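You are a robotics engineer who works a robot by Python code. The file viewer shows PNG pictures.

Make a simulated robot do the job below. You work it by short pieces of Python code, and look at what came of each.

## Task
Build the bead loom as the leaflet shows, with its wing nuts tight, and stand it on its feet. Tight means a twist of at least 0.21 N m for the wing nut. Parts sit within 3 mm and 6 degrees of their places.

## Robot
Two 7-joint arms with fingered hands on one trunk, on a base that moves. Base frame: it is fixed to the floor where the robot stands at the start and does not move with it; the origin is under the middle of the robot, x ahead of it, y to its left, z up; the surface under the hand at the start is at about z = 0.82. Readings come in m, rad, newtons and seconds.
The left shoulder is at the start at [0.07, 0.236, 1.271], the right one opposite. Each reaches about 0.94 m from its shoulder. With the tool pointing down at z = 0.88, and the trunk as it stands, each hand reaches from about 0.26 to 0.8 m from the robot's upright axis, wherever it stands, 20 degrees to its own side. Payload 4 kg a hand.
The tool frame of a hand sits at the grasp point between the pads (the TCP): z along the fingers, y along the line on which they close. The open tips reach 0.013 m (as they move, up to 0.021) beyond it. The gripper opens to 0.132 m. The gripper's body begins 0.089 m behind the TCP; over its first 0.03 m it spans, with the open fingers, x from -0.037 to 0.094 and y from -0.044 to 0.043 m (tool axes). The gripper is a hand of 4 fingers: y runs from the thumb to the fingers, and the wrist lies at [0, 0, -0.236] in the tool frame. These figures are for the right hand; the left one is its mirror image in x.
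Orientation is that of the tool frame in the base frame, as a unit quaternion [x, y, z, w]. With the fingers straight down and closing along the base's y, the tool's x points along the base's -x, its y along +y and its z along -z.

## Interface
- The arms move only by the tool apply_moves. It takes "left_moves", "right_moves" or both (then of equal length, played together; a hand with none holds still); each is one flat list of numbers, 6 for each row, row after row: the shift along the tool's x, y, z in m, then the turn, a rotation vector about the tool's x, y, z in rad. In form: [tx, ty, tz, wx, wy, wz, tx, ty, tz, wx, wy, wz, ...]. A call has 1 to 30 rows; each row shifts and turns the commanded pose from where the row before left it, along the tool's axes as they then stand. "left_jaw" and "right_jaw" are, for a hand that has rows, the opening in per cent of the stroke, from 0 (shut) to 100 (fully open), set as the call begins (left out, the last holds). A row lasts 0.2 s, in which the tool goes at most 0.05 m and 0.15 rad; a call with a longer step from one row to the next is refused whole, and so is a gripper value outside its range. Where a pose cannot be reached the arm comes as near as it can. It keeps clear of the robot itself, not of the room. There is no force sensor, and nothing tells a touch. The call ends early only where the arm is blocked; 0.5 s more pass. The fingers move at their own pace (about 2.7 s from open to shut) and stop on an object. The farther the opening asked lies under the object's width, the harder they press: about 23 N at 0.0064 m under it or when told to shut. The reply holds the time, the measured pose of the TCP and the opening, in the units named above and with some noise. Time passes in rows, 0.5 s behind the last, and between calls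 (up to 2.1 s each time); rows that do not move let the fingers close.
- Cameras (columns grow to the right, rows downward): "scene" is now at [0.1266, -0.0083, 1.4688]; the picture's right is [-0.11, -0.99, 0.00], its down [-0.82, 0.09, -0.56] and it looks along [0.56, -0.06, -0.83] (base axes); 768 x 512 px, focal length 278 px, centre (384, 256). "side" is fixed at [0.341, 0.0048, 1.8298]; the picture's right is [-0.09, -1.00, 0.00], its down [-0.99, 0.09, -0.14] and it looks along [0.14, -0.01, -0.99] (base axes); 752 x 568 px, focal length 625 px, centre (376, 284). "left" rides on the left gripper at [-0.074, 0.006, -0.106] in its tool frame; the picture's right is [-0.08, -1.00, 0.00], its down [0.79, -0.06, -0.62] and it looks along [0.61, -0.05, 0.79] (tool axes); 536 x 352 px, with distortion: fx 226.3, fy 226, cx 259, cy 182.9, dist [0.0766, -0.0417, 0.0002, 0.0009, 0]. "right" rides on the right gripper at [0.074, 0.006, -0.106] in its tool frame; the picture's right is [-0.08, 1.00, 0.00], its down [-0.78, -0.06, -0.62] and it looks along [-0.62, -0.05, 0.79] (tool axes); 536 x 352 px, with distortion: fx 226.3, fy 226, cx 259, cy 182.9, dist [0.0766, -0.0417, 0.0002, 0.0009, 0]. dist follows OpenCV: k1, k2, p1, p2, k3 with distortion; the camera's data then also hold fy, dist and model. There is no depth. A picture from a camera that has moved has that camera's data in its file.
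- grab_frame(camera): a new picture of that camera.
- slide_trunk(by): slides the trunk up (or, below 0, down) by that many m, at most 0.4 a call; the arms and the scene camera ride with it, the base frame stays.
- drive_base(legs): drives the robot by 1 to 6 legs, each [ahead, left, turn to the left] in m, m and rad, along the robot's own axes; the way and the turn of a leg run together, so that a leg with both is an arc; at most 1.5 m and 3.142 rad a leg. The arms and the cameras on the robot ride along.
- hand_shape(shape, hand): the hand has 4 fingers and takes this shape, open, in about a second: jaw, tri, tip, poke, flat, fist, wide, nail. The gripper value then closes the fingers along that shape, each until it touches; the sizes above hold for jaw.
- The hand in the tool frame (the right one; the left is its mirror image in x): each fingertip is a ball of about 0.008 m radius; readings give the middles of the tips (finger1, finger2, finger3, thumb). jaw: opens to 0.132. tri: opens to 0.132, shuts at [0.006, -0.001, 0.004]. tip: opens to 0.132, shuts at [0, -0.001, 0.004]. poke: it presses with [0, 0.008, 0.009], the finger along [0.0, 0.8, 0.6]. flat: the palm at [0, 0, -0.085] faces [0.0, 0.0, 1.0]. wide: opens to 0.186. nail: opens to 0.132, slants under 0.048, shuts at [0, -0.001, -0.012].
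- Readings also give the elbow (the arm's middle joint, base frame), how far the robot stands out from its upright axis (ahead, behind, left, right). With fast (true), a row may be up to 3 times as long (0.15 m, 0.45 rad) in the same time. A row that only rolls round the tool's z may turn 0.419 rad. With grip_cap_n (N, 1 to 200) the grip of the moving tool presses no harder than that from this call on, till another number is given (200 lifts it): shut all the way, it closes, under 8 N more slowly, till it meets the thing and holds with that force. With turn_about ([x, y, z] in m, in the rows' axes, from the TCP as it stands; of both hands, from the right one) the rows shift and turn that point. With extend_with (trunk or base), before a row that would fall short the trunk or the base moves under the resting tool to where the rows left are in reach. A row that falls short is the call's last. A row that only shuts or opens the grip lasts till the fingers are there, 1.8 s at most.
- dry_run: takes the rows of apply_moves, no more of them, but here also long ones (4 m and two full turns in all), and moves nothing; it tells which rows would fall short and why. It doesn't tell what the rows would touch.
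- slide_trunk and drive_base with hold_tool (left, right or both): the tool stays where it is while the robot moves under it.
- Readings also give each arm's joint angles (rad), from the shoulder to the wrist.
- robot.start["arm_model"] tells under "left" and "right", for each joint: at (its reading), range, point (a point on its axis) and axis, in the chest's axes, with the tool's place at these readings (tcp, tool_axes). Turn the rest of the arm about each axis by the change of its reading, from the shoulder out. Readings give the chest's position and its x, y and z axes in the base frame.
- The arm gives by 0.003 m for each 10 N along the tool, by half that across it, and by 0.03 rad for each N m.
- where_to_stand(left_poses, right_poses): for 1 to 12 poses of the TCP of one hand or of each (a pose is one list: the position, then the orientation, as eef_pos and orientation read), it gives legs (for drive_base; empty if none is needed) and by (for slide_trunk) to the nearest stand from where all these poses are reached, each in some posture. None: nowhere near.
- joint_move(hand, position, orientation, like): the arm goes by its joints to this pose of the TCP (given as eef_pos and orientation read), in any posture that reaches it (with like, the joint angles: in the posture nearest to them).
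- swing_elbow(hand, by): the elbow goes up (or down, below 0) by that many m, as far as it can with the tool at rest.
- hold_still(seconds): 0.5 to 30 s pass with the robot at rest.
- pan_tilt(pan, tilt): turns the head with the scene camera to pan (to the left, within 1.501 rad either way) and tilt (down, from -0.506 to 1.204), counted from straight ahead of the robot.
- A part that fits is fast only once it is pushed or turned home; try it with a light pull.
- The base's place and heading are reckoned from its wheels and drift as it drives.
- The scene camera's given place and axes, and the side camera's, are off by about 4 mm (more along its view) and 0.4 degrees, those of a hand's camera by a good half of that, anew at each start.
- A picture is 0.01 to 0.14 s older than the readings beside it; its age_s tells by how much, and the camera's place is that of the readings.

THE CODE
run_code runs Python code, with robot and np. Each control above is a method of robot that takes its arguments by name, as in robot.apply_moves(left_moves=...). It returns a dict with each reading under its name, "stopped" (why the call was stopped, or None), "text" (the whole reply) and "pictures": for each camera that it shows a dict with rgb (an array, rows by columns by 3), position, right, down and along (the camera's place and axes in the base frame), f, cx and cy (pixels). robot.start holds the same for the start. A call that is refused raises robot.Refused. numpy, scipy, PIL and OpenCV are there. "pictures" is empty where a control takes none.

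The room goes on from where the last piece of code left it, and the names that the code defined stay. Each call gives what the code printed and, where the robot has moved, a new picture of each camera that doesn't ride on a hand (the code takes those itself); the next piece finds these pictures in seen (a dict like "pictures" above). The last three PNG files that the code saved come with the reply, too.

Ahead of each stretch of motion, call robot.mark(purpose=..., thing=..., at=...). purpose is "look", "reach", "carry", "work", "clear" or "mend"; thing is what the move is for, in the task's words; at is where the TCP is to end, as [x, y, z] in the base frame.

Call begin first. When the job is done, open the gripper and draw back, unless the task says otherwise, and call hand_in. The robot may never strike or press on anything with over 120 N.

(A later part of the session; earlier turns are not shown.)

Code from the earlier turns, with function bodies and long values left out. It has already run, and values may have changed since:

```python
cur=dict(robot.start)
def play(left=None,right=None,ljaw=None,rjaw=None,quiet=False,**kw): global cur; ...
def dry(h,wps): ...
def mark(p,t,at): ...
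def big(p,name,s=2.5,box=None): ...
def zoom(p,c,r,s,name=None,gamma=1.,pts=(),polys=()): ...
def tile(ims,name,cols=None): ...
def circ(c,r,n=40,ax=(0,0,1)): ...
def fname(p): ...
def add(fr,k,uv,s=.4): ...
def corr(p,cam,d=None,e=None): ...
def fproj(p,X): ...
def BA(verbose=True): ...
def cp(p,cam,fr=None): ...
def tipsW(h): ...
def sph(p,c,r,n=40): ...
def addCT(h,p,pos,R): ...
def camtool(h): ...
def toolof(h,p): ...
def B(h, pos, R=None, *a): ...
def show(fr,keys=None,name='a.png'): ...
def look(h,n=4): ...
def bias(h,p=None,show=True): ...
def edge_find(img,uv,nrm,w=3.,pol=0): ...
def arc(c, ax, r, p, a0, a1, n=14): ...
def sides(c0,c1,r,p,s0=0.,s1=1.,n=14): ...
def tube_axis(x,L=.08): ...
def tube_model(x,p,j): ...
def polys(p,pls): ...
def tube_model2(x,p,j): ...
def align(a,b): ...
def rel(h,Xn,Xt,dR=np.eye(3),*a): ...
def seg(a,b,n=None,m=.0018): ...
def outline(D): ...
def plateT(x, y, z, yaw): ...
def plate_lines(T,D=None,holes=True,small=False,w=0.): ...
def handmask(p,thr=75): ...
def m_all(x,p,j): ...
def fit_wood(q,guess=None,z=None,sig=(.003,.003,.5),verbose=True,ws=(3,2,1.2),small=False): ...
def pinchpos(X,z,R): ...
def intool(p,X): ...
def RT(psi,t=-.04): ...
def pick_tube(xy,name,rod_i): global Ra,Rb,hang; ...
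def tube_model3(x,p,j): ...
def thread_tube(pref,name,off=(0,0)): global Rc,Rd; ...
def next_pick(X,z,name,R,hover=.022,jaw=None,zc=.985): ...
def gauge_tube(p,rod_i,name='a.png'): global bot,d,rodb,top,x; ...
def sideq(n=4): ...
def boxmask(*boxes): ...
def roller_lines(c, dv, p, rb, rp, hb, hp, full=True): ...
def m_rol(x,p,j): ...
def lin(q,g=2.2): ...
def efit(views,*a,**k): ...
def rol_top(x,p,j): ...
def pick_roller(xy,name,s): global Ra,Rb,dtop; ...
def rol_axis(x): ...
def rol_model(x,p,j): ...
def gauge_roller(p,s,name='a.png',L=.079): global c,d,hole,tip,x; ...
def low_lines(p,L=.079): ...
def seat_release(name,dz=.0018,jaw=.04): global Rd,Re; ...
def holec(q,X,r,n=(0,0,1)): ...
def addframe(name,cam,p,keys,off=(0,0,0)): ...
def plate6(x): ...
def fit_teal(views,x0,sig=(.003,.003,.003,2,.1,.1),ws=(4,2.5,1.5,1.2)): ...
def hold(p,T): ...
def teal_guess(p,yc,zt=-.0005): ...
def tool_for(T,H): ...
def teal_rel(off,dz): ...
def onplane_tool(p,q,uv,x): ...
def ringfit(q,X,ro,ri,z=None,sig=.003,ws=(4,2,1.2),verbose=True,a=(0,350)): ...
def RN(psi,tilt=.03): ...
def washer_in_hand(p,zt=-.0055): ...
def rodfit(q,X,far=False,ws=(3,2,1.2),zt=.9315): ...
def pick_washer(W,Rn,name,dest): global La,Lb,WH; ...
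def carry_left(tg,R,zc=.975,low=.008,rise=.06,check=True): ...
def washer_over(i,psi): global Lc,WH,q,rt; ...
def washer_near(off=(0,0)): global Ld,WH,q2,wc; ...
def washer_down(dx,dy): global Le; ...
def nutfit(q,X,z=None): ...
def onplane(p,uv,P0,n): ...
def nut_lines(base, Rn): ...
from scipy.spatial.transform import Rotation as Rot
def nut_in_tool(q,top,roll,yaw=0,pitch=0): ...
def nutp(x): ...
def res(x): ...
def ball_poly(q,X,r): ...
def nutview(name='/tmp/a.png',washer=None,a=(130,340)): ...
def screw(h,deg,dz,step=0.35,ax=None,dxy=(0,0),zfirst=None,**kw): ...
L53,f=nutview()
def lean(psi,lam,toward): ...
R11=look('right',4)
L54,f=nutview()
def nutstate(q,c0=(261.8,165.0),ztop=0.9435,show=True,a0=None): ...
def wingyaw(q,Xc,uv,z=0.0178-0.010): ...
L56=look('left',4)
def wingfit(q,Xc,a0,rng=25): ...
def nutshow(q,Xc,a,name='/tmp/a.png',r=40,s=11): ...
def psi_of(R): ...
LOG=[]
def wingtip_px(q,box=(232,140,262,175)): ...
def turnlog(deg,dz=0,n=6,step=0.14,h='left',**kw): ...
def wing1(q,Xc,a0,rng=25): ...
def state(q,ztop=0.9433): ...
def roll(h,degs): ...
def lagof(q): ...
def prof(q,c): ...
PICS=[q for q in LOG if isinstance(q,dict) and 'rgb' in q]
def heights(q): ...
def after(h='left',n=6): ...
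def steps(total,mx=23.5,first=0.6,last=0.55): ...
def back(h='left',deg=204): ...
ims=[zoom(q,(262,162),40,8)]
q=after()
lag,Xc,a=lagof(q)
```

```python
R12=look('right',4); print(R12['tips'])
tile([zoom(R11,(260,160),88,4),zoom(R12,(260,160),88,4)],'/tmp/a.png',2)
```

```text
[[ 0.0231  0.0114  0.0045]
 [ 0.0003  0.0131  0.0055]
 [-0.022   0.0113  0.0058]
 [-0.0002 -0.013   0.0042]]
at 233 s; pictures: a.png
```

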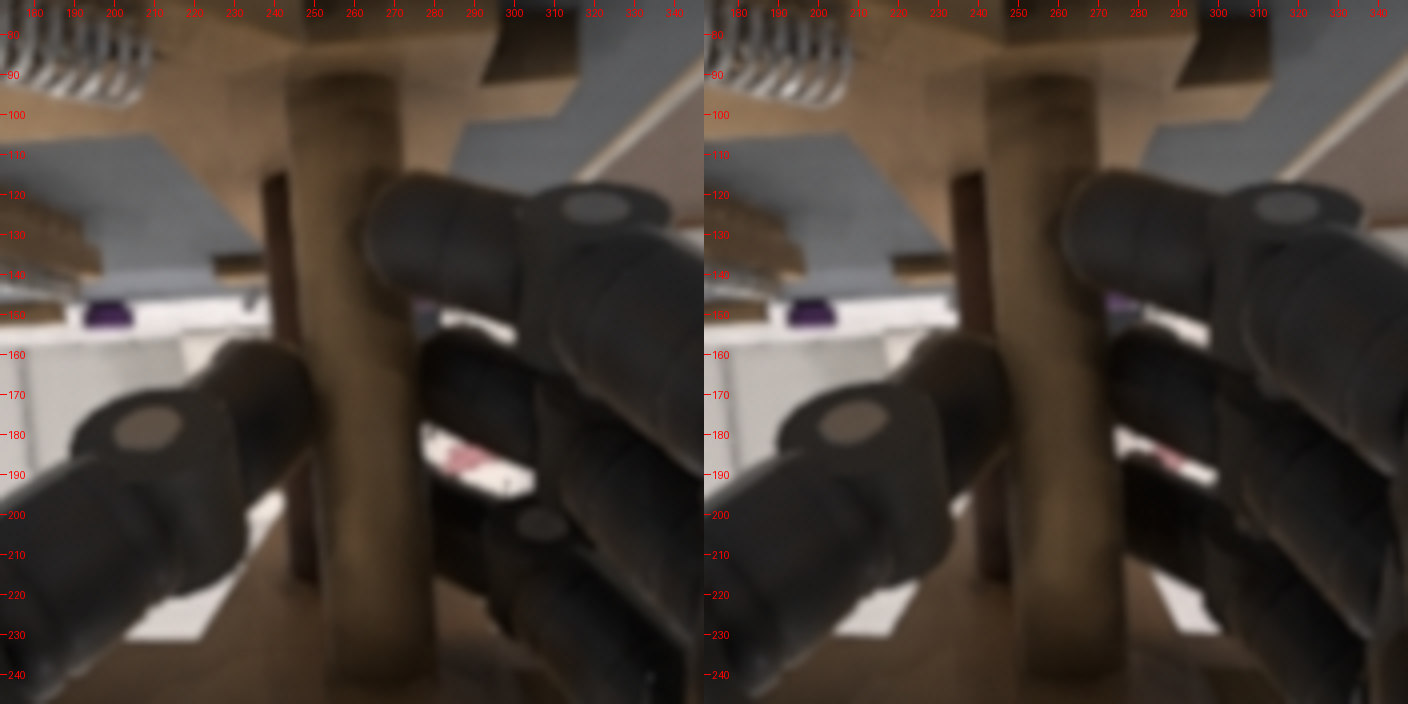

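```python
ims=[]
for k in range(2):
    r=play(left=roll('left',[-9,-14,-10]),quiet=True); q=after(); lag,Xc,a=lagof(q); heights(q); ims.append(nutshow(q,Xc,a,None,s=8))
    if lag>54: break
tile(ims,'/tmp/a.png',2)
```

```text
psi cmd -53.5 rot err [ 5.3 -2.3 -3.4] pos err [-0.2  0.5 -0.8] tips [ -0.4  14.1   4.9   0.1 -16.4   3.1]
  nut [ 0.4378 -0.038   0.9433] tool [-0.6 -0.9  7.8] psi -53.7 wing -3.2 lag 50.5 tip gap 13.7
psi -54 c [260.5  162.26] washer edge -22.9 hub base -18.7 rod top -2.7 2.8 0.05
  psi cmd -86.5 rot err [5.5 0.3 1.2] pos err [ 0.2  0.6 -0.5] tips [ -0.4  14.1   4.9   0.2 -16.    4.2]
  nut [ 0.4378 -0.0376  0.9433] tool [-0.7 -0.7  8. ] psi -86.4 wing -36.9 lag 49.5 tip gap 13.3
psi -86 c [260.22 161.91] washer edge -22.1 hub base -16.6 rod top -2.5 2.8 0.15
at 235 s; pictures: scene, side, a.png
```

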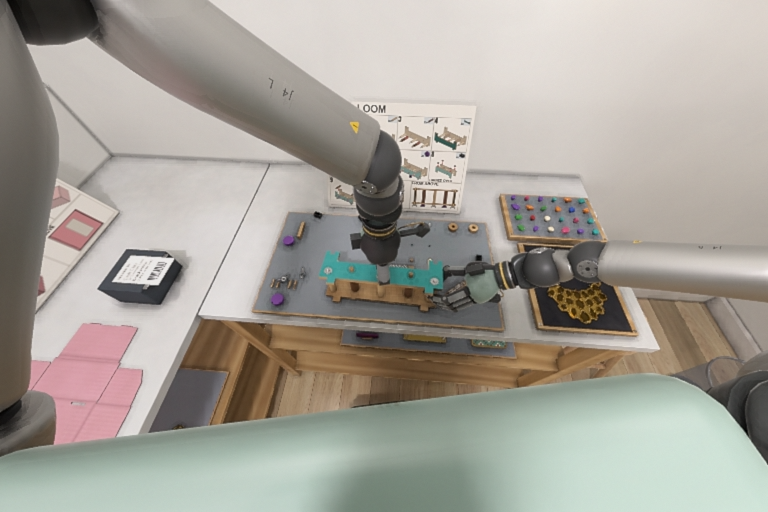

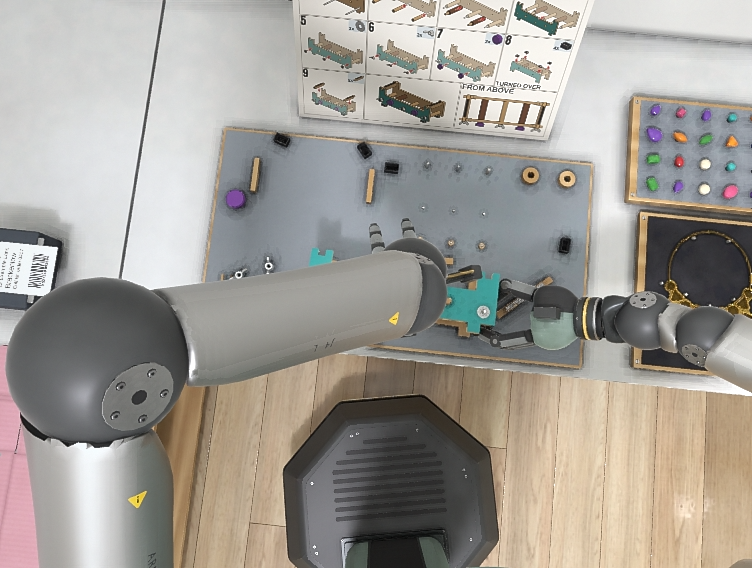

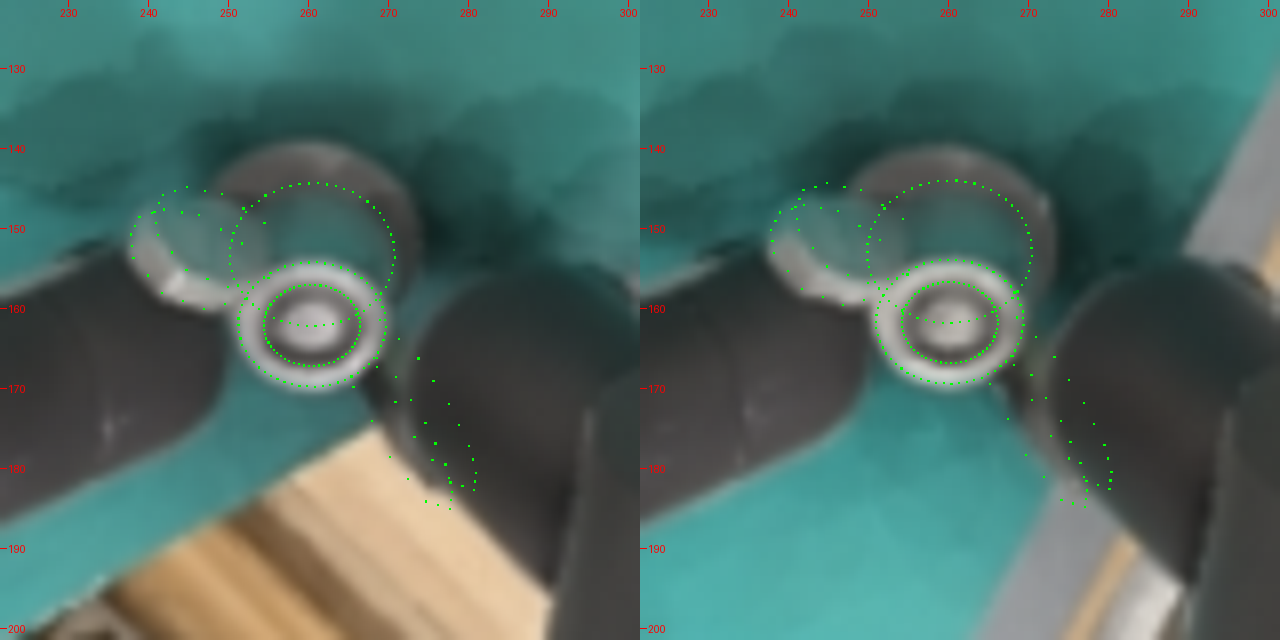

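```python
def regrip(h='left',tot=200,dz=0.0,dxy=(0,0),gap=0.012):
    play(**{h:roll(h,steps(tot-32,first=0.7,last=0.9)),h[0]+'jaw':0.042},quiet=True)
    play(**{h:screw(h,32,dz,0.145,dxy=dxy),h[0]+'jaw':gap},quiet=True)
regrip(dz=-0.001)
q=after(); ims=[zoom(q,(262,162),40,8)]
for k in range(4):
    r=play(left=roll('left',[-14,-20,-16]),quiet=True); q=after(); lag,Xc,a=lagof(q); heights(q); ims.append(nutshow(q,Xc,a,None,s=8))
    if lag>53: break
tile(ims,'/tmp/a.png',3)
```

```text
psi cmd -246.5 rot err [ 4.1 -4.8  3.9] pos err [-0.3  0.3 -0.1] tips [  0.    9.4   2.9   0.3 -14.8   1.3]
  psi cmd 63.5 rot err [ 5.5 -3.5 -2.8] pos err [ 1.   0.5 -1. ] tips [  0.3  13.7   5.2   0.3 -15.7   3.8]
  nut [ 0.4407 -0.0363  0.9433] tool [-1.2 -0.9  6.6] psi 63.3 wing 112.8 lag 49.5 tip gap 12.6
psi 63 c [260.6  162.55] washer edge -22.0 hub base -18.9 rod top -2.3 2.9 0.3
  psi cmd 13.5 rot err [ 3.5 -5.   2.9] pos err [ 0.5  0.1 -0.9] tips [ -0.2  13.4   6.6   0.3 -15.7   3.8]
  nut [ 0.4404 -0.0377  0.9433] tool [-1.4 -0.7  6.7] psi 13.7 wing 64.7 lag 51.0 tip gap 12.3
psi 14 c [260.31 162.22] washer edge -22.8 hub base -17.7 rod top -2.7 3.1 0.2
  psi cmd -36.5 rot err [ 5.2 -3.3  1.2] pos err [ 0.5  0.1 -0.9] tips [ -0.4  13.8   4.7  -0.1 -15.    2.9]
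  nut [ 0.4391 -0.0383  0.9433] tool [-0.7 -0.6  6.7] psi -36.4 wing 12.1 lag 48.5 tip gap 12.0
psi -36 c [260.06 163.09] washer edge -22.7 hub base -19.0 rod top -2.6 3.3 0.35
  psi cmd -86.5 rot err [ 5.  -2.2 -0. ] pos err [ 0.3  0.2 -0.7] tips [ -0.6  14.    6.   -0.6 -15.6   4.9]
  nut [ 0.4375 -0.038   0.9433] tool [-0.8 -1.2  6.8] psi -86.5 wing -37.0 lag 49.5 tip gap 12.8
psi -86 c [261.07 163.01] washer edge -21.8 hub base -16.9 rod top -1.8 3.4 0.8
at 243 s; pictures: scene, side, a.png
```

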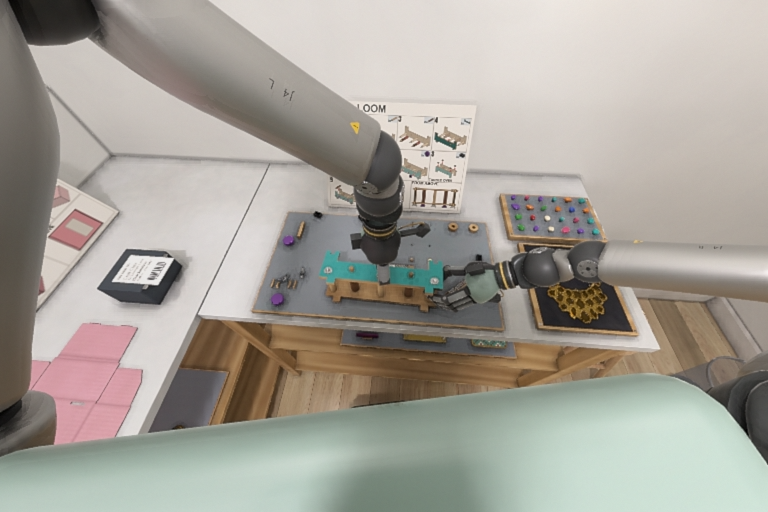

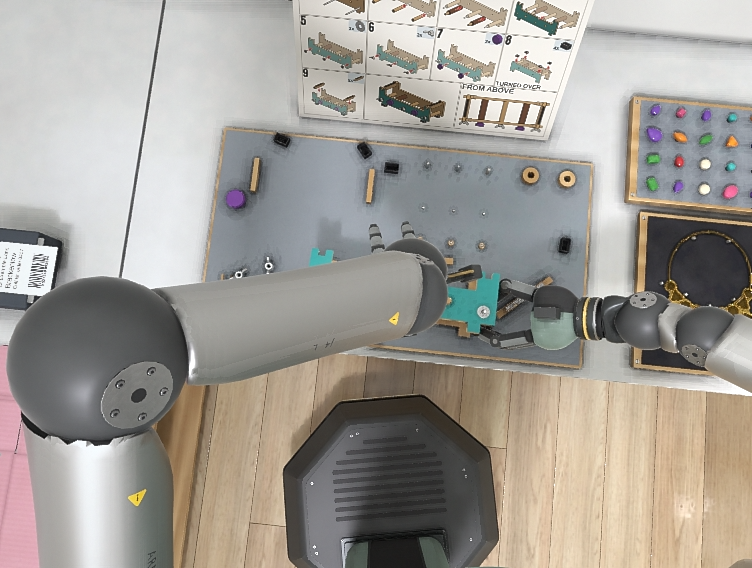

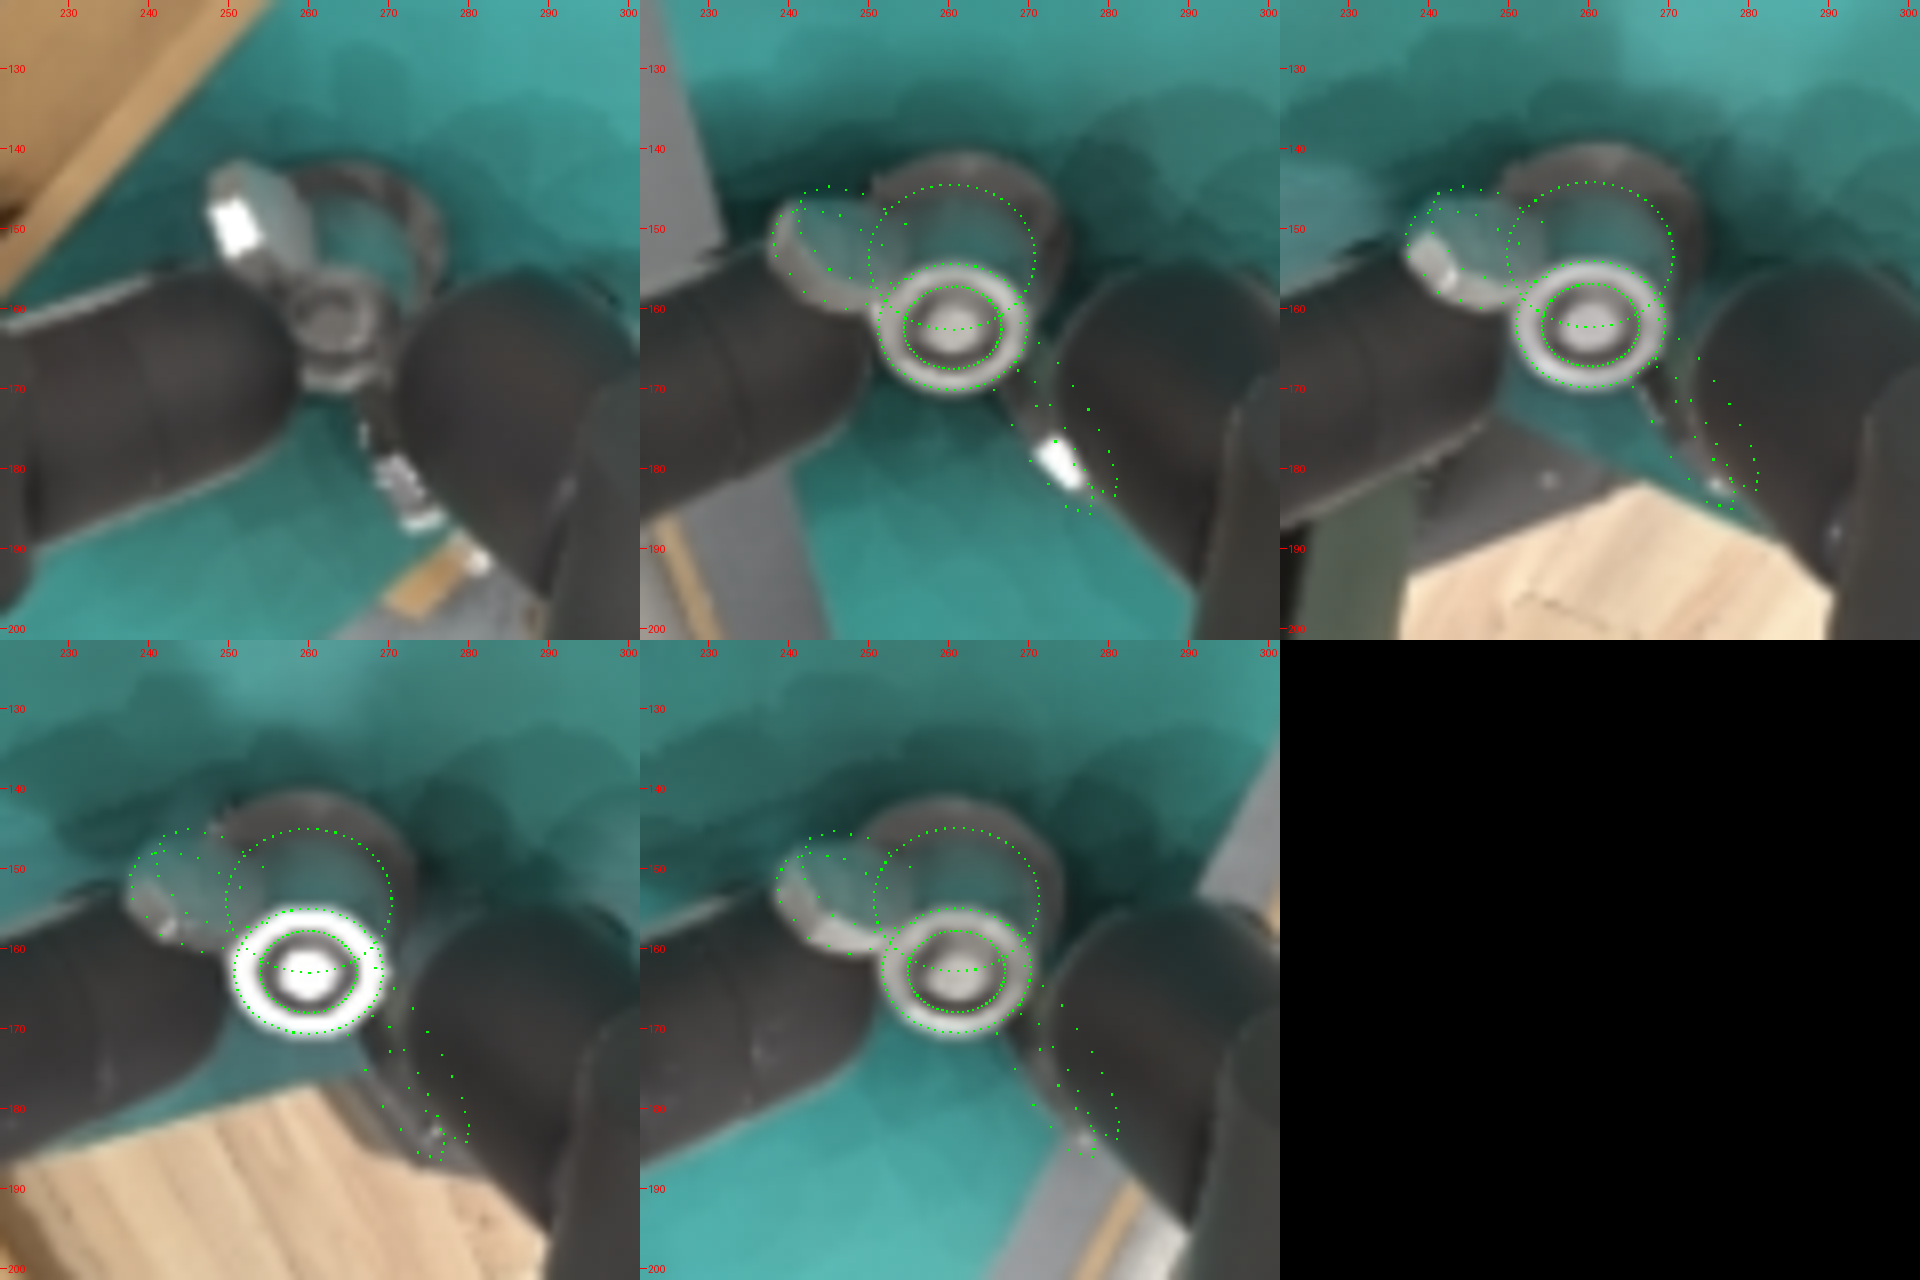

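```python
def stroke(n=4,deg=50,lim=53):
    ims=[]
    for k in range(n):
        r=play(left=roll('left',[-0.28*deg,-0.4*deg,-0.32*deg]),quiet=True); q=after(); lag,Xc,a=lagof(q); heights(q); ims.append(nutshow(q,Xc,a,None,s=7))
        if lag>lim: break
    tile(ims,'/tmp/a.png',2); return q,lag
regrip(dz=-0.0005)
q,lag=stroke()
```

```text
psi cmd 63.5 rot err [-1.5  0.5 -2.6] pos err [ 0.8  0.3 -0.8] tips [ -0.4  13.    5.   -0.2 -17.7   4.4]
  nut [ 0.4434 -0.0373  0.9433] tool [-1.8 -3.9  6.3] psi 63.4 wing 108.9 lag 45.5 tip gap 13.9
psi 63 c [265.86 162.27] washer edge -21.9 hub base -19.0 rod top -1.9 3.2 0.65
  psi cmd 13.5 rot err [ 4.1  0.2 -0.3] pos err [ 0.8  0.8 -0.5] tips [  0.5  13.4   6.   -0.7 -14.5   3.8]
  nut [ 0.4405 -0.037   0.9433] tool [-1.3 -0.6  6.6] psi 13.5 wing 63.5 lag 50.0 tip gap 11.1
psi 13 c [260.23 162.41] washer edge -22.4 hub base -19.0 rod top -1.9 3.2 0.65
  psi cmd -36.5 rot err [ 3.1  1.6 -4.2] pos err [ 0.2  0.4 -0.3] tips [  0.2  14.7   4.8   0.  -14.9   2.7]
  nut [ 0.4396 -0.0376  0.9433] tool [-1.2  0.2  6.8] psi -36.7 wing 14.8 lag 51.5 tip gap 12.8
psi -37 c [258.81 162.21] washer edge -22.2 hub base -18.6 rod top -2.0 3.4 0.7
  psi cmd -86.5 rot err [ 0.9  2.7 -4.2] pos err [ 0.4  0.7 -0.6] tips [ -0.2  13.7   5.   -0.5 -14.8   3.2]
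  nut [ 0.439  -0.0382  0.9433] tool [-1.5  0.2  6.5] psi -86.7 wing -38.2 lag 48.5 tip gap 11.7
psi -87 c [258.93 162.09] washer edge -21.3 hub base -18.6 rod top -1.6 3.5 0.95
at 250 s; pictures: scene, side, a.png
```

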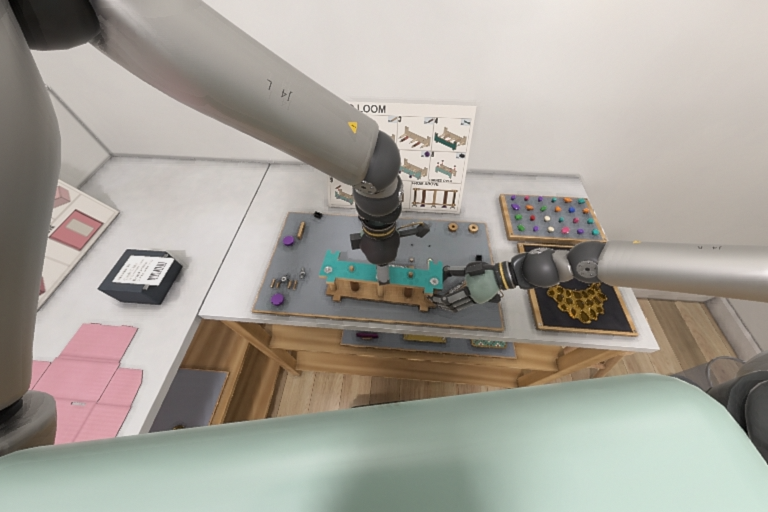

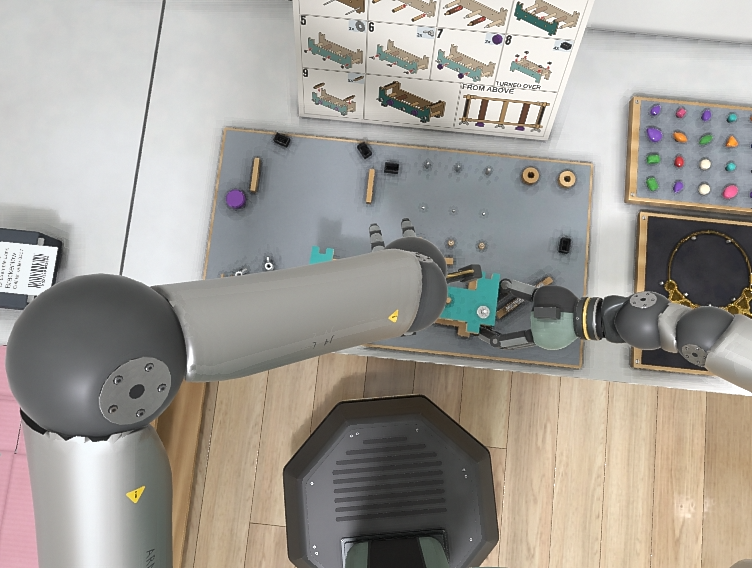

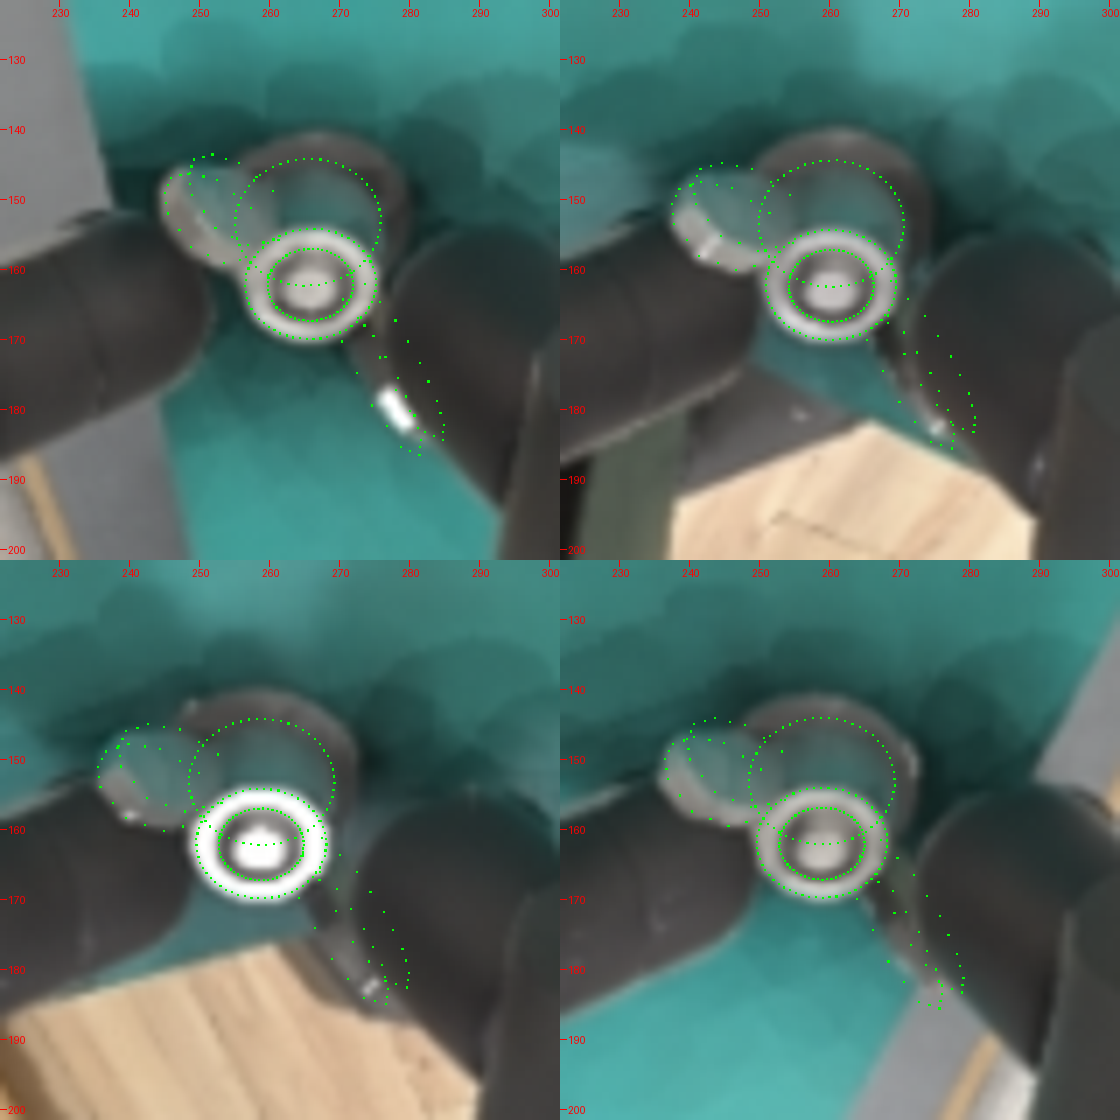

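```python
def regrip(h='left',tot=208,dz=0.0,dxy=(0,0),gap=0.012):
    play(**{h:roll(h,steps(tot-24,first=0.6,last=0.7)),h[0]+'jaw':0.044},quiet=True)
    play(**{h:screw(h,24,dz,0.145,dxy=dxy),h[0]+'jaw':gap},quiet=True)
regrip(dz=-0.0005,dxy=(0.0008,0))
r=play(left=roll('left',[-14,-20,-20,-14]),quiet=True); q=after(); lag,Xc,a=lagof(q); heights(q)
if lag<53: q,lag=stroke(4,35)
else: nutshow(q,Xc,a)
```

```text
psi cmd 53.5 rot err [ 4.7 -2.2  0.1] pos err [ 0.5  0.8 -0.6] tips [  0.2  15.1   5.8  -0.4 -17.1   5.3]
  nut [ 0.4421 -0.0364  0.9433] tool [-1.7 -1.8  6. ] psi 53.5 wing 104.5 lag 51.0 tip gap 15.4
psi 54 c [262.33 162.53] washer edge -21.6 hub base -18.9 rod top -1.6 3.5 0.95
  psi cmd 18.5 rot err [ 0.8  1.2 -0.5] pos err [ 0.4  0.1 -0.8] tips [  0.5  14.1   4.7  -0.4 -16.2   2.8]
  nut [ 0.4415 -0.0374  0.9433] tool [-1.8 -0.7  5.8] psi 18.5 wing 70.0 lag 51.5 tip gap 13.5
psi 18 c [260.56 162.44] washer edge -22.1 hub base -18.5 rod top -3.9 3.5 -0.2
  psi cmd -16.5 rot err [-0.8  2.2  1.5] pos err [ 0.2 -0.  -0.4] tips [  0.5  14.1   4.7   0.4 -14.8   4.1]
  nut [ 0.4407 -0.0384  0.9433] tool [-1.6 -0.5  6.2] psi -16.4 wing 32.6 lag 49.0 tip gap 12.1
psi -16 c [260.15 162.24] washer edge -22.0 hub base -18.7 rod top -1.7 3.5 0.9
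  psi cmd -51.5 rot err [ 3.7 -2.   0.5] pos err [ 0.3  0.2 -0.2] tips [  0.5  14.1   4.7  -0.2 -15.    2.8]
  nut [ 0.4399 -0.0386  0.9433] tool [-1.3 -0.5  6.4] psi -51.5 wing -2.5 lag 49.0 tip gap 12.3
psi -51 c [260.18 162.59] washer edge -21.7 hub base -18.5 rod top -1.6 3.5 0.95
  psi cmd -86.5 rot err [ 4.9 -1.1  0.6] pos err [ 0.6  0.5 -0.5] tips [  0.5  14.1   4.7  -0.1 -15.1   3.7]
  nut [ 0.439  -0.0381  0.9433] tool [-1.1 -0.7  6.1] psi -86.5 wing -38.0 lag 48.5 tip gap 12.4
psi -86 c [260.56 163.12] washer edge -20.7 hub base -18.3 rod top -1.6 3.5 0.95
at 259 s; pictures: scene, side, a.png
```

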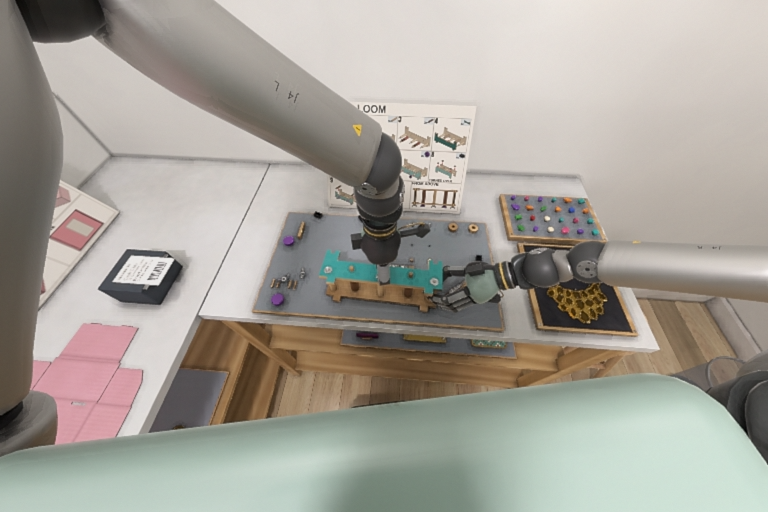

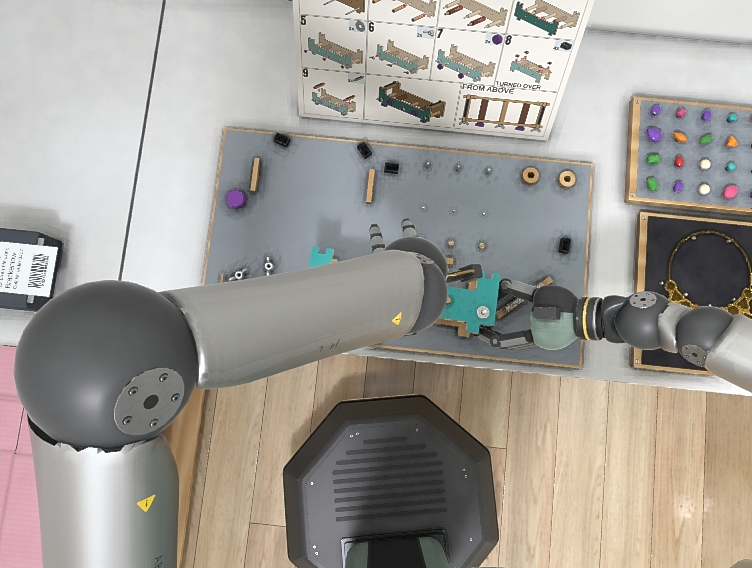

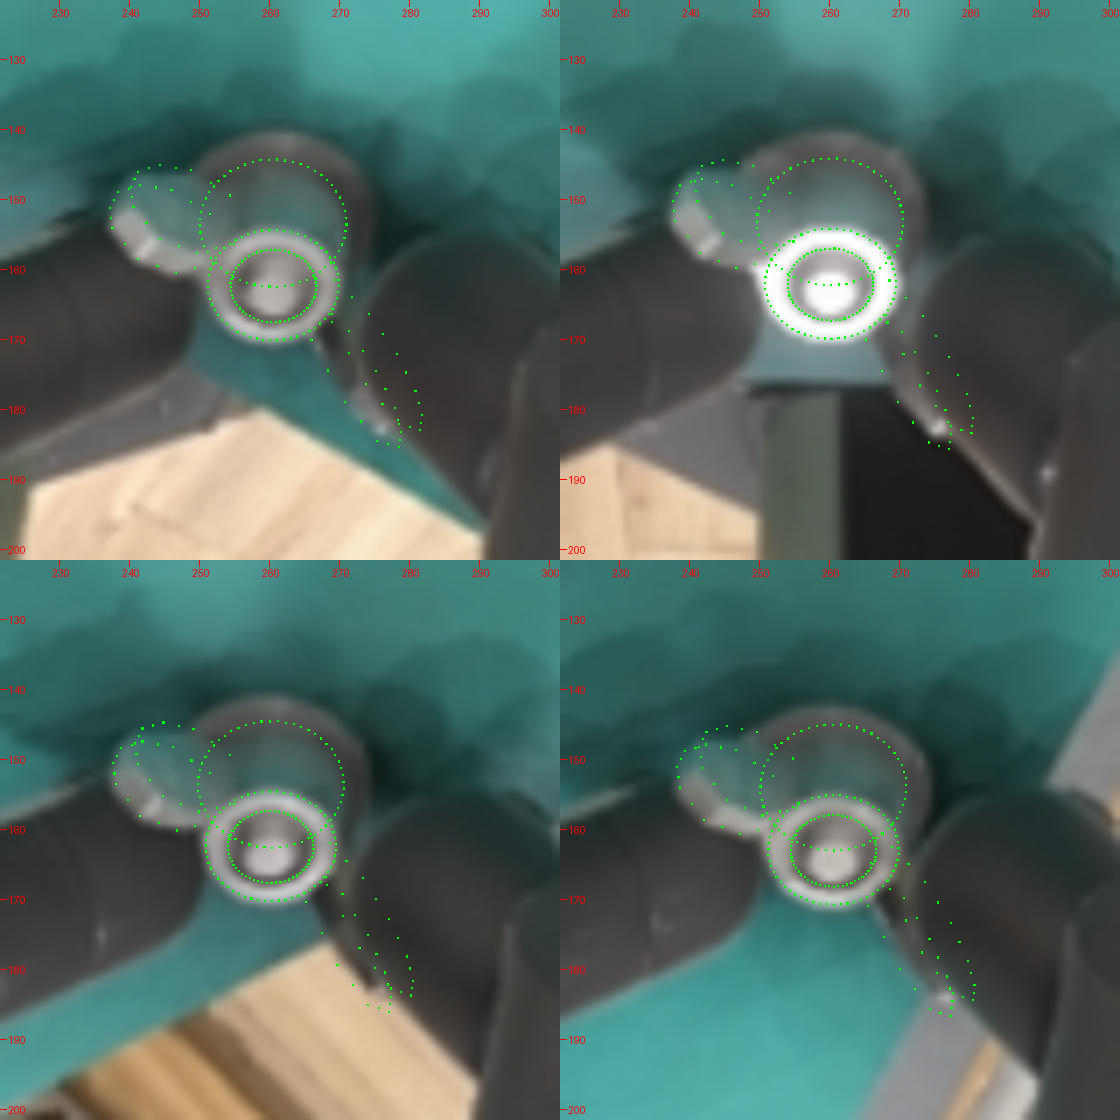

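```python
regrip(dz=-0.0004)
r=play(left=roll('left',[-12,-18,-18,-12]),quiet=True); q=after(); lag,Xc,a=lagof(q); heights(q)
if lag<54: q,lag=stroke(4,37)
else: nutshow(q,Xc,a)
```

```text
psi cmd 61.5 rot err [4.1 1.  0.3] pos err [ 0.2 -0.1 -0.5] tips [  0.2  13.6   4.8   0.5 -16.3   4.4]
  nut [ 0.4415 -0.0364  0.9433] tool [-2.  -1.3  5.7] psi 61.5 wing 111.0 lag 49.5 tip gap 13.1
psi 62 c [261.66 162.3 ] washer edge -21.7 hub base -18.8 rod top -1.6 3.5 0.95
  psi cmd 24.5 rot err [3.3 2.7 0.6] pos err [-0.1  0.  -0.4] tips [  0.2  15.2   5.4   0.3 -15.8   4.5]
  nut [ 0.4409 -0.0371  0.9433] tool [-1.8 -0.5  5.8] psi 24.5 wing 75.0 lag 50.5 tip gap 14.2
psi 25 c [260.3  162.35] washer edge -21.6 hub base -18.2 rod top -3.8 3.5 -0.15
  psi cmd -12.5 rot err [ 4.3  2.9 -4.3] pos err [ 0.4 -0.  -0.8] tips [ -0.2  14.    5.4  -0.4 -15.7   2.6]
  nut [ 0.4415 -0.0382  0.9433] tool [-2.1 -0.2  5.3] psi -12.7 wing 36.8 lag 49.5 tip gap 12.9
psi -13 c [259.86 162.33] washer edge -21.5 hub base -18.8 rod top -1.6 0.5 -0.55
  psi cmd -49.5 rot err [ 3.6 -0.7 -1.9] pos err [ 0.1  0.3 -1. ] tips [ -0.2  14.    5.4  -0.5 -16.5   3.4]
  nut [ 0.4404 -0.0389  0.9433] tool [-2.1 -0.3  5.2] psi -49.6 wing -0.1 lag 49.5 tip gap 13.7
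psi -50 c [259.93 162.51] washer edge -20.9 hub base -17.1 rod top -1.6 3.5 0.95
  psi cmd -86.5 rot err [3.3 1.9 0.6] pos err [ 0.4  0.2 -0.5] tips [ -0.4  14.1   5.9  -0.2 -16.3   4.7]
  nut [ 0.4391 -0.039   0.9433] tool [-1.7 -0.6  5.6] psi -86.5 wing -38.0 lag 48.5 tip gap 13.6
psi -86 c [260.33 162.64] washer edge -20.2 hub base -16.5 rod top -3.3 1.2 -1.05
at 268 s; pictures: scene, side, a.png
```

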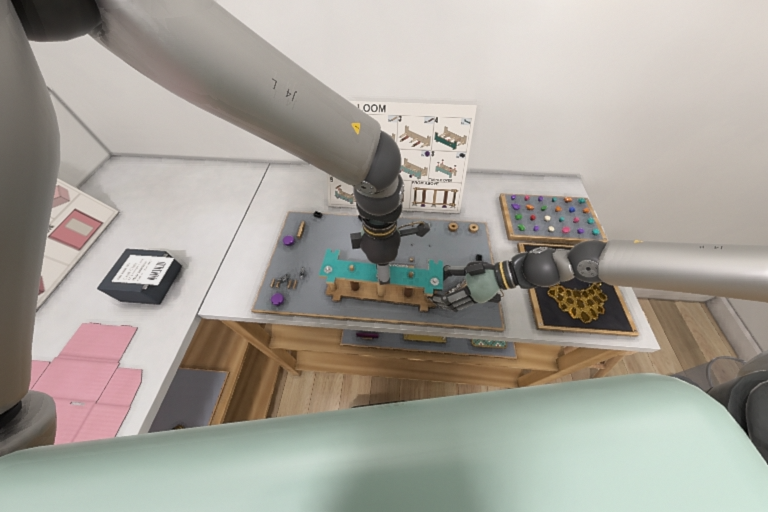

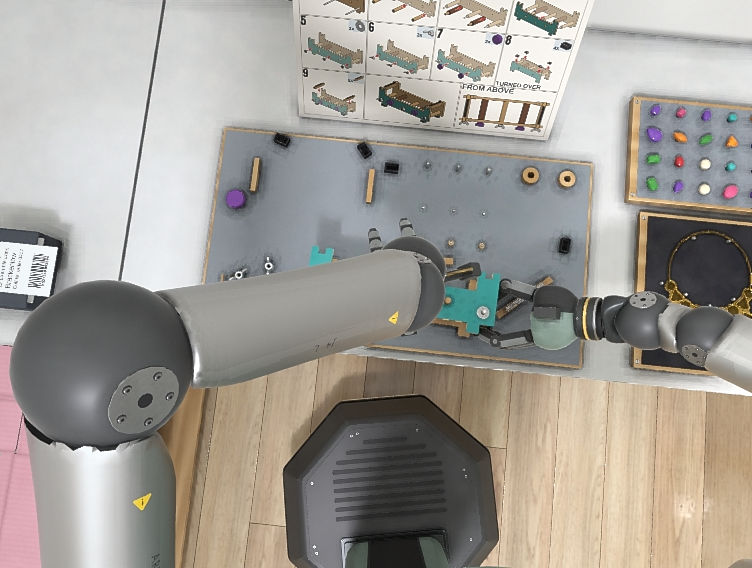

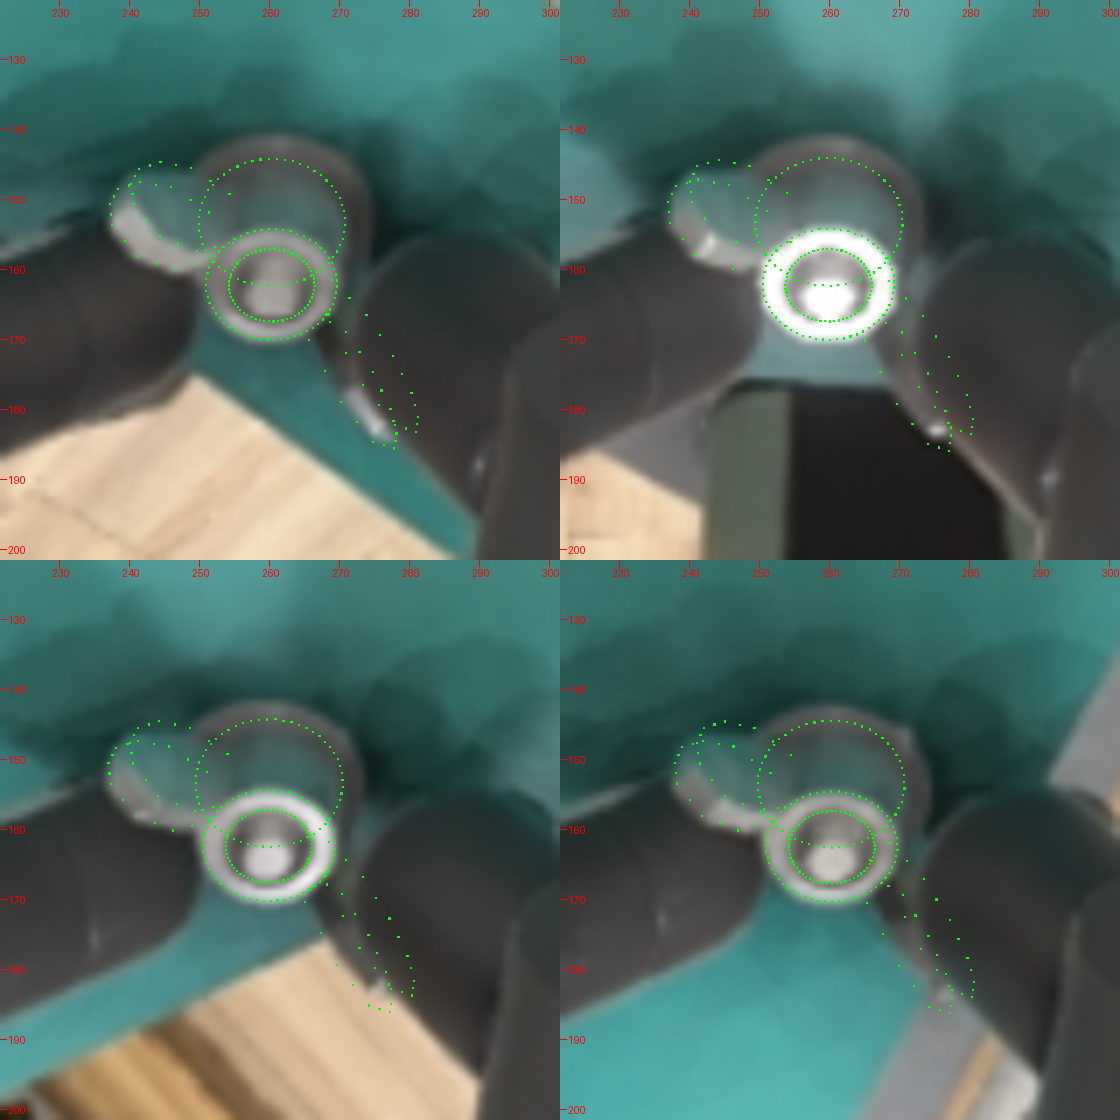

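```python
regrip(dz=-0.0004)
r=play(left=roll('left',[-12,-18,-18,-12]),quiet=True); q=after(); lag,Xc,a=lagof(q); heights(q)
if lag<54: q,lag=stroke(4,37)
else: nutshow(q,Xc,a)
```

```text
psi cmd 61.5 rot err [ 0.2  3.  -1.1] pos err [-0.4  0.4 -0.6] tips [  0.4  14.5   4.9   0.  -17.6   3.7]
  nut [ 0.4412 -0.0351  0.9433] tool [-2.9 -1.3  5.2] psi 61.4 wing 110.4 lag 49.0 tip gap 15.3
psi 61 c [261.72 161.46] washer edge -21.1 hub base -18.4 rod top -3.8 3.5 -0.15
  psi cmd 24.5 rot err [4.3 1.3 1.5] pos err [ 0.6  0.  -0.3] tips [  0.1  15.3   5.7   0.1 -14.5   3.7]
  nut [ 0.4418 -0.0368  0.9433] tool [-2.2 -0.3  5.5] psi 24.6 wing 74.6 lag 50.0 tip gap 13.0
psi 25 c [260.08 162.11] washer edge -21.0 hub base -18.3 rod top -3.8 3.5 -0.15
  psi cmd -12.5 rot err [ 3.8 -0.9  1.8] pos err [-0.2 -0.1 -0.7] tips [  0.   11.2   3.5   0.  -13.7   2. ]
  nut [ 0.4417 -0.0389  0.9433] tool [-3.  -0.8  5.1] psi -12.4 wing 12.6 lag 25.0 tip gap 8.1
psi -12 c [261.02 161.38] washer edge -20.3 hub base -17.0 rod top -1.6 3.5 0.95
  psi cmd -49.5 rot err [4.9 1.5 0.7] pos err [-0.3 -0.1  0. ] tips [  1.1  12.5   5.7  -0.7 -15.3   4. ]
  nut [ 0.4404 -0.0395  0.9433] tool [-2.5 -0.1  5.8] psi -49.4 wing -3.9 lag 45.5 tip gap 11.0
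psi -49 c [259.71 161.34] washer edge -19.8 hub base -17.0 rod top -3.3 3.5 0.1
  psi cmd -86.5 rot err [1.7 3.9 1.3] pos err [ 0.5  0.5 -0.1] tips [  0.3  10.3   3.6   0.  -13.2   3.3]
  nut [ 0.4383 -0.0388  0.9433] tool [-1.8 -1.4  5.6] psi -86.4 wing -53.9 lag 32.5 tip gap 6.7
psi -86 c [261.85 162.7 ] washer edge -19.9 hub base -17.1 rod top -1.6 3.2 0.8
at 277 s; pictures: scene, side, a.png
```

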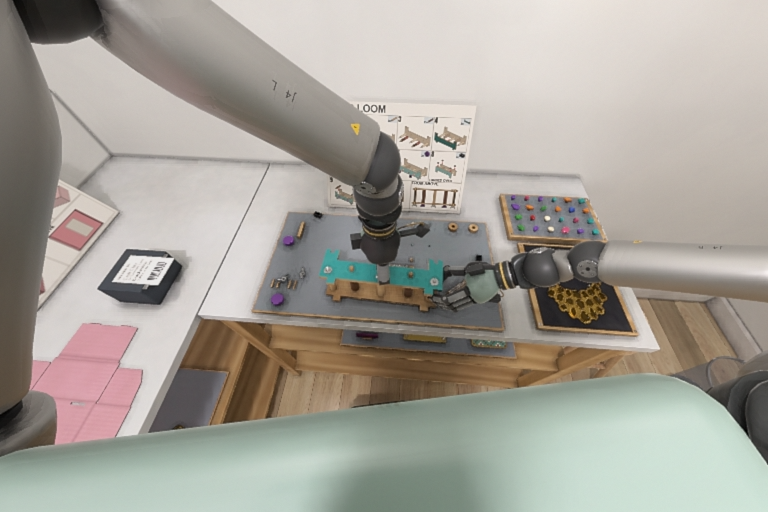

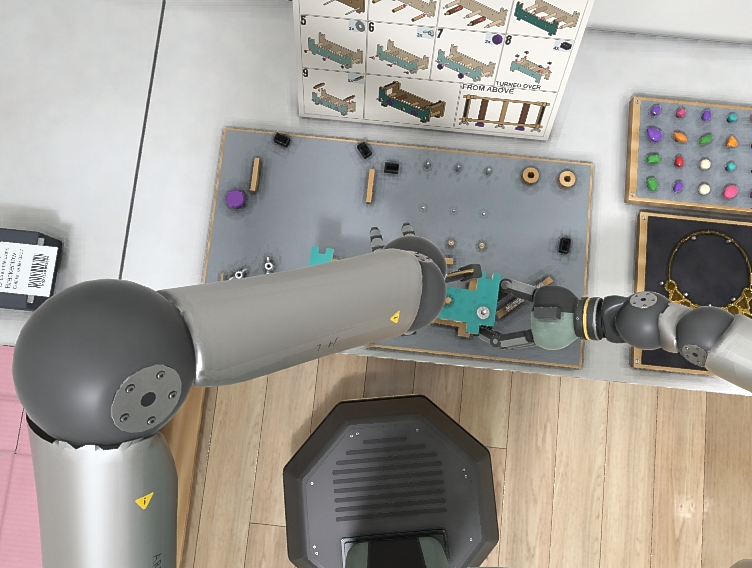

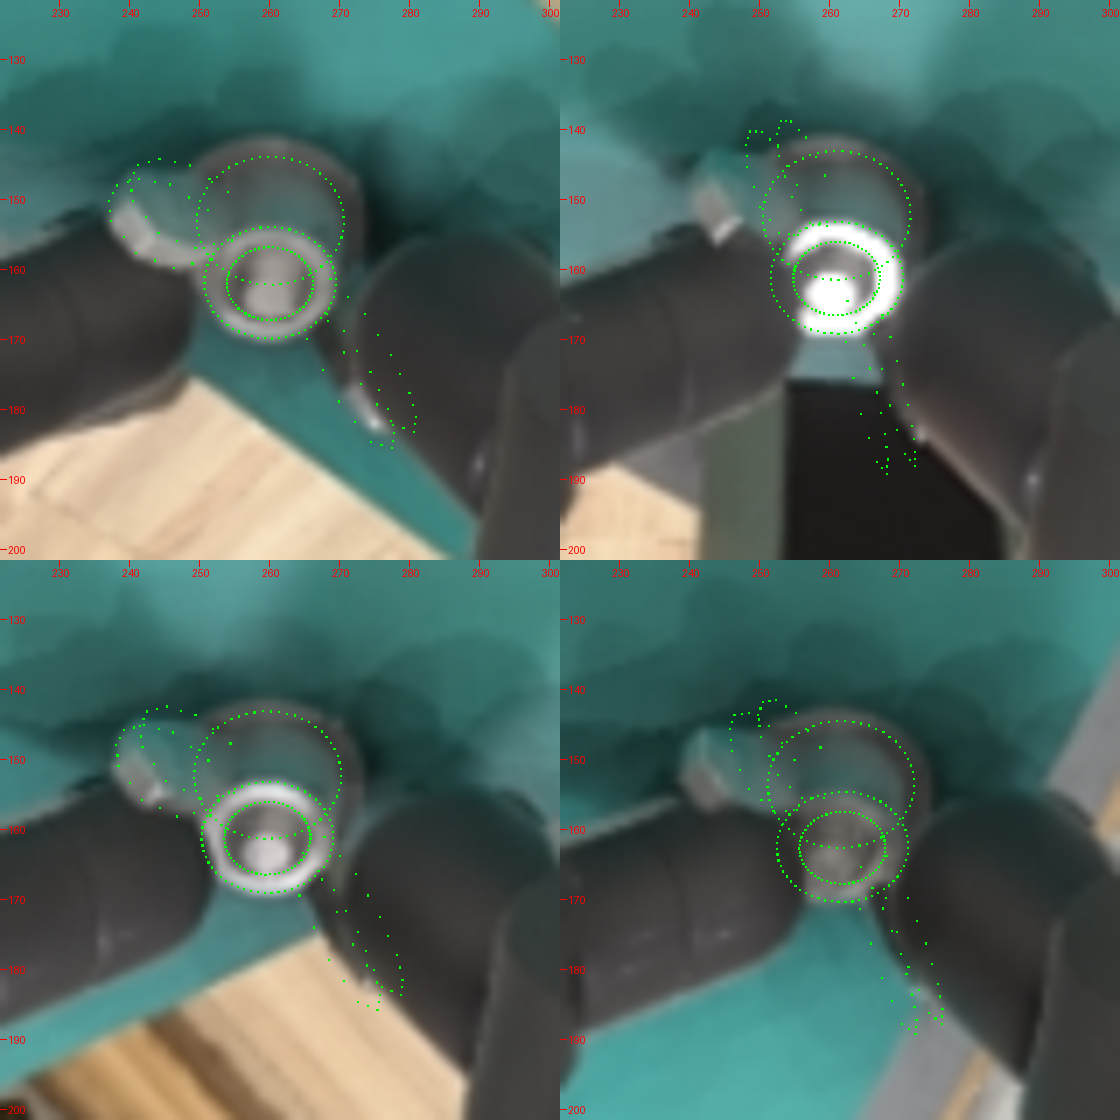

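```python
regrip(tot=205,dz=-0.0003)
q=after(); ims=[zoom(q,(262,162),40,7)]
r=play(left=roll('left',[-12,-18,-15,-10]),quiet=True); q=after(); lag,Xc,a=lagof(q); heights(q); ims.append(nutshow(q,Xc,a,None,s=7))
for k in range(2):
    if lag>54: break
    r=play(left=roll('left',[-8,-12,-10]),quiet=True); q=after(); lag,Xc,a=lagof(q); heights(q); ims.append(nutshow(q,Xc,a,None,s=7))
tile(ims,'/tmp/a.png',2)
```

```text
psi cmd -241.5 rot err [5.1 1.  3.6] pos err [0.6 0.  0.2] tips [  0.2  16.6   4.9   0.3 -18.2   2.5]
  psi cmd 63.5 rot err [ 6.2  2.6 -5. ] pos err [ 0.5 -0.3  0.3] tips [  0.   12.8   3.9  -0.1 -15.5   3.2]
  nut [ 0.4421 -0.0355  0.9433] tool [-3.1 -1.3  5.8] psi 63.2 wing 115.7 lag 52.5 tip gap 11.5
psi 63 c [261.81 160.66] washer edge -20.8 hub base -18.2 rod top -3.8 3.5 -0.15
  psi cmd 33.5 rot err [ 2.1 -1.7  0.3] pos err [ 0.7 -0.4  0.3] tips [ -0.6  11.9   5.6  -0.3 -14.2   2.4]
  nut [ 0.4425 -0.0363  0.9433] tool [-3.  -0.2  5.8] psi 33.5 wing 82.0 lag 48.5 tip gap 9.3
psi 34 c [259.94 160.62] washer edge -20.4 hub base -17.5 rod top -3.8 0.0 -1.9
  psi cmd 3.5 rot err [2.7 2.9 2.9] pos err [ 0.4 -0.3  0.1] tips [ -0.2  14.6   5.4  -0.4 -14.6   3.8]
  nut [ 0.4429 -0.0373  0.9433] tool [-3.4  0.2  5.6] psi 3.7 wing 48.7 lag 45.0 tip gap 12.4
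psi 4 c [259.32 160.21] washer edge -20.1 hub base -16.9 rod top -3.3 3.5 0.1
at 283 s; pictures: scene, side, a.png
```

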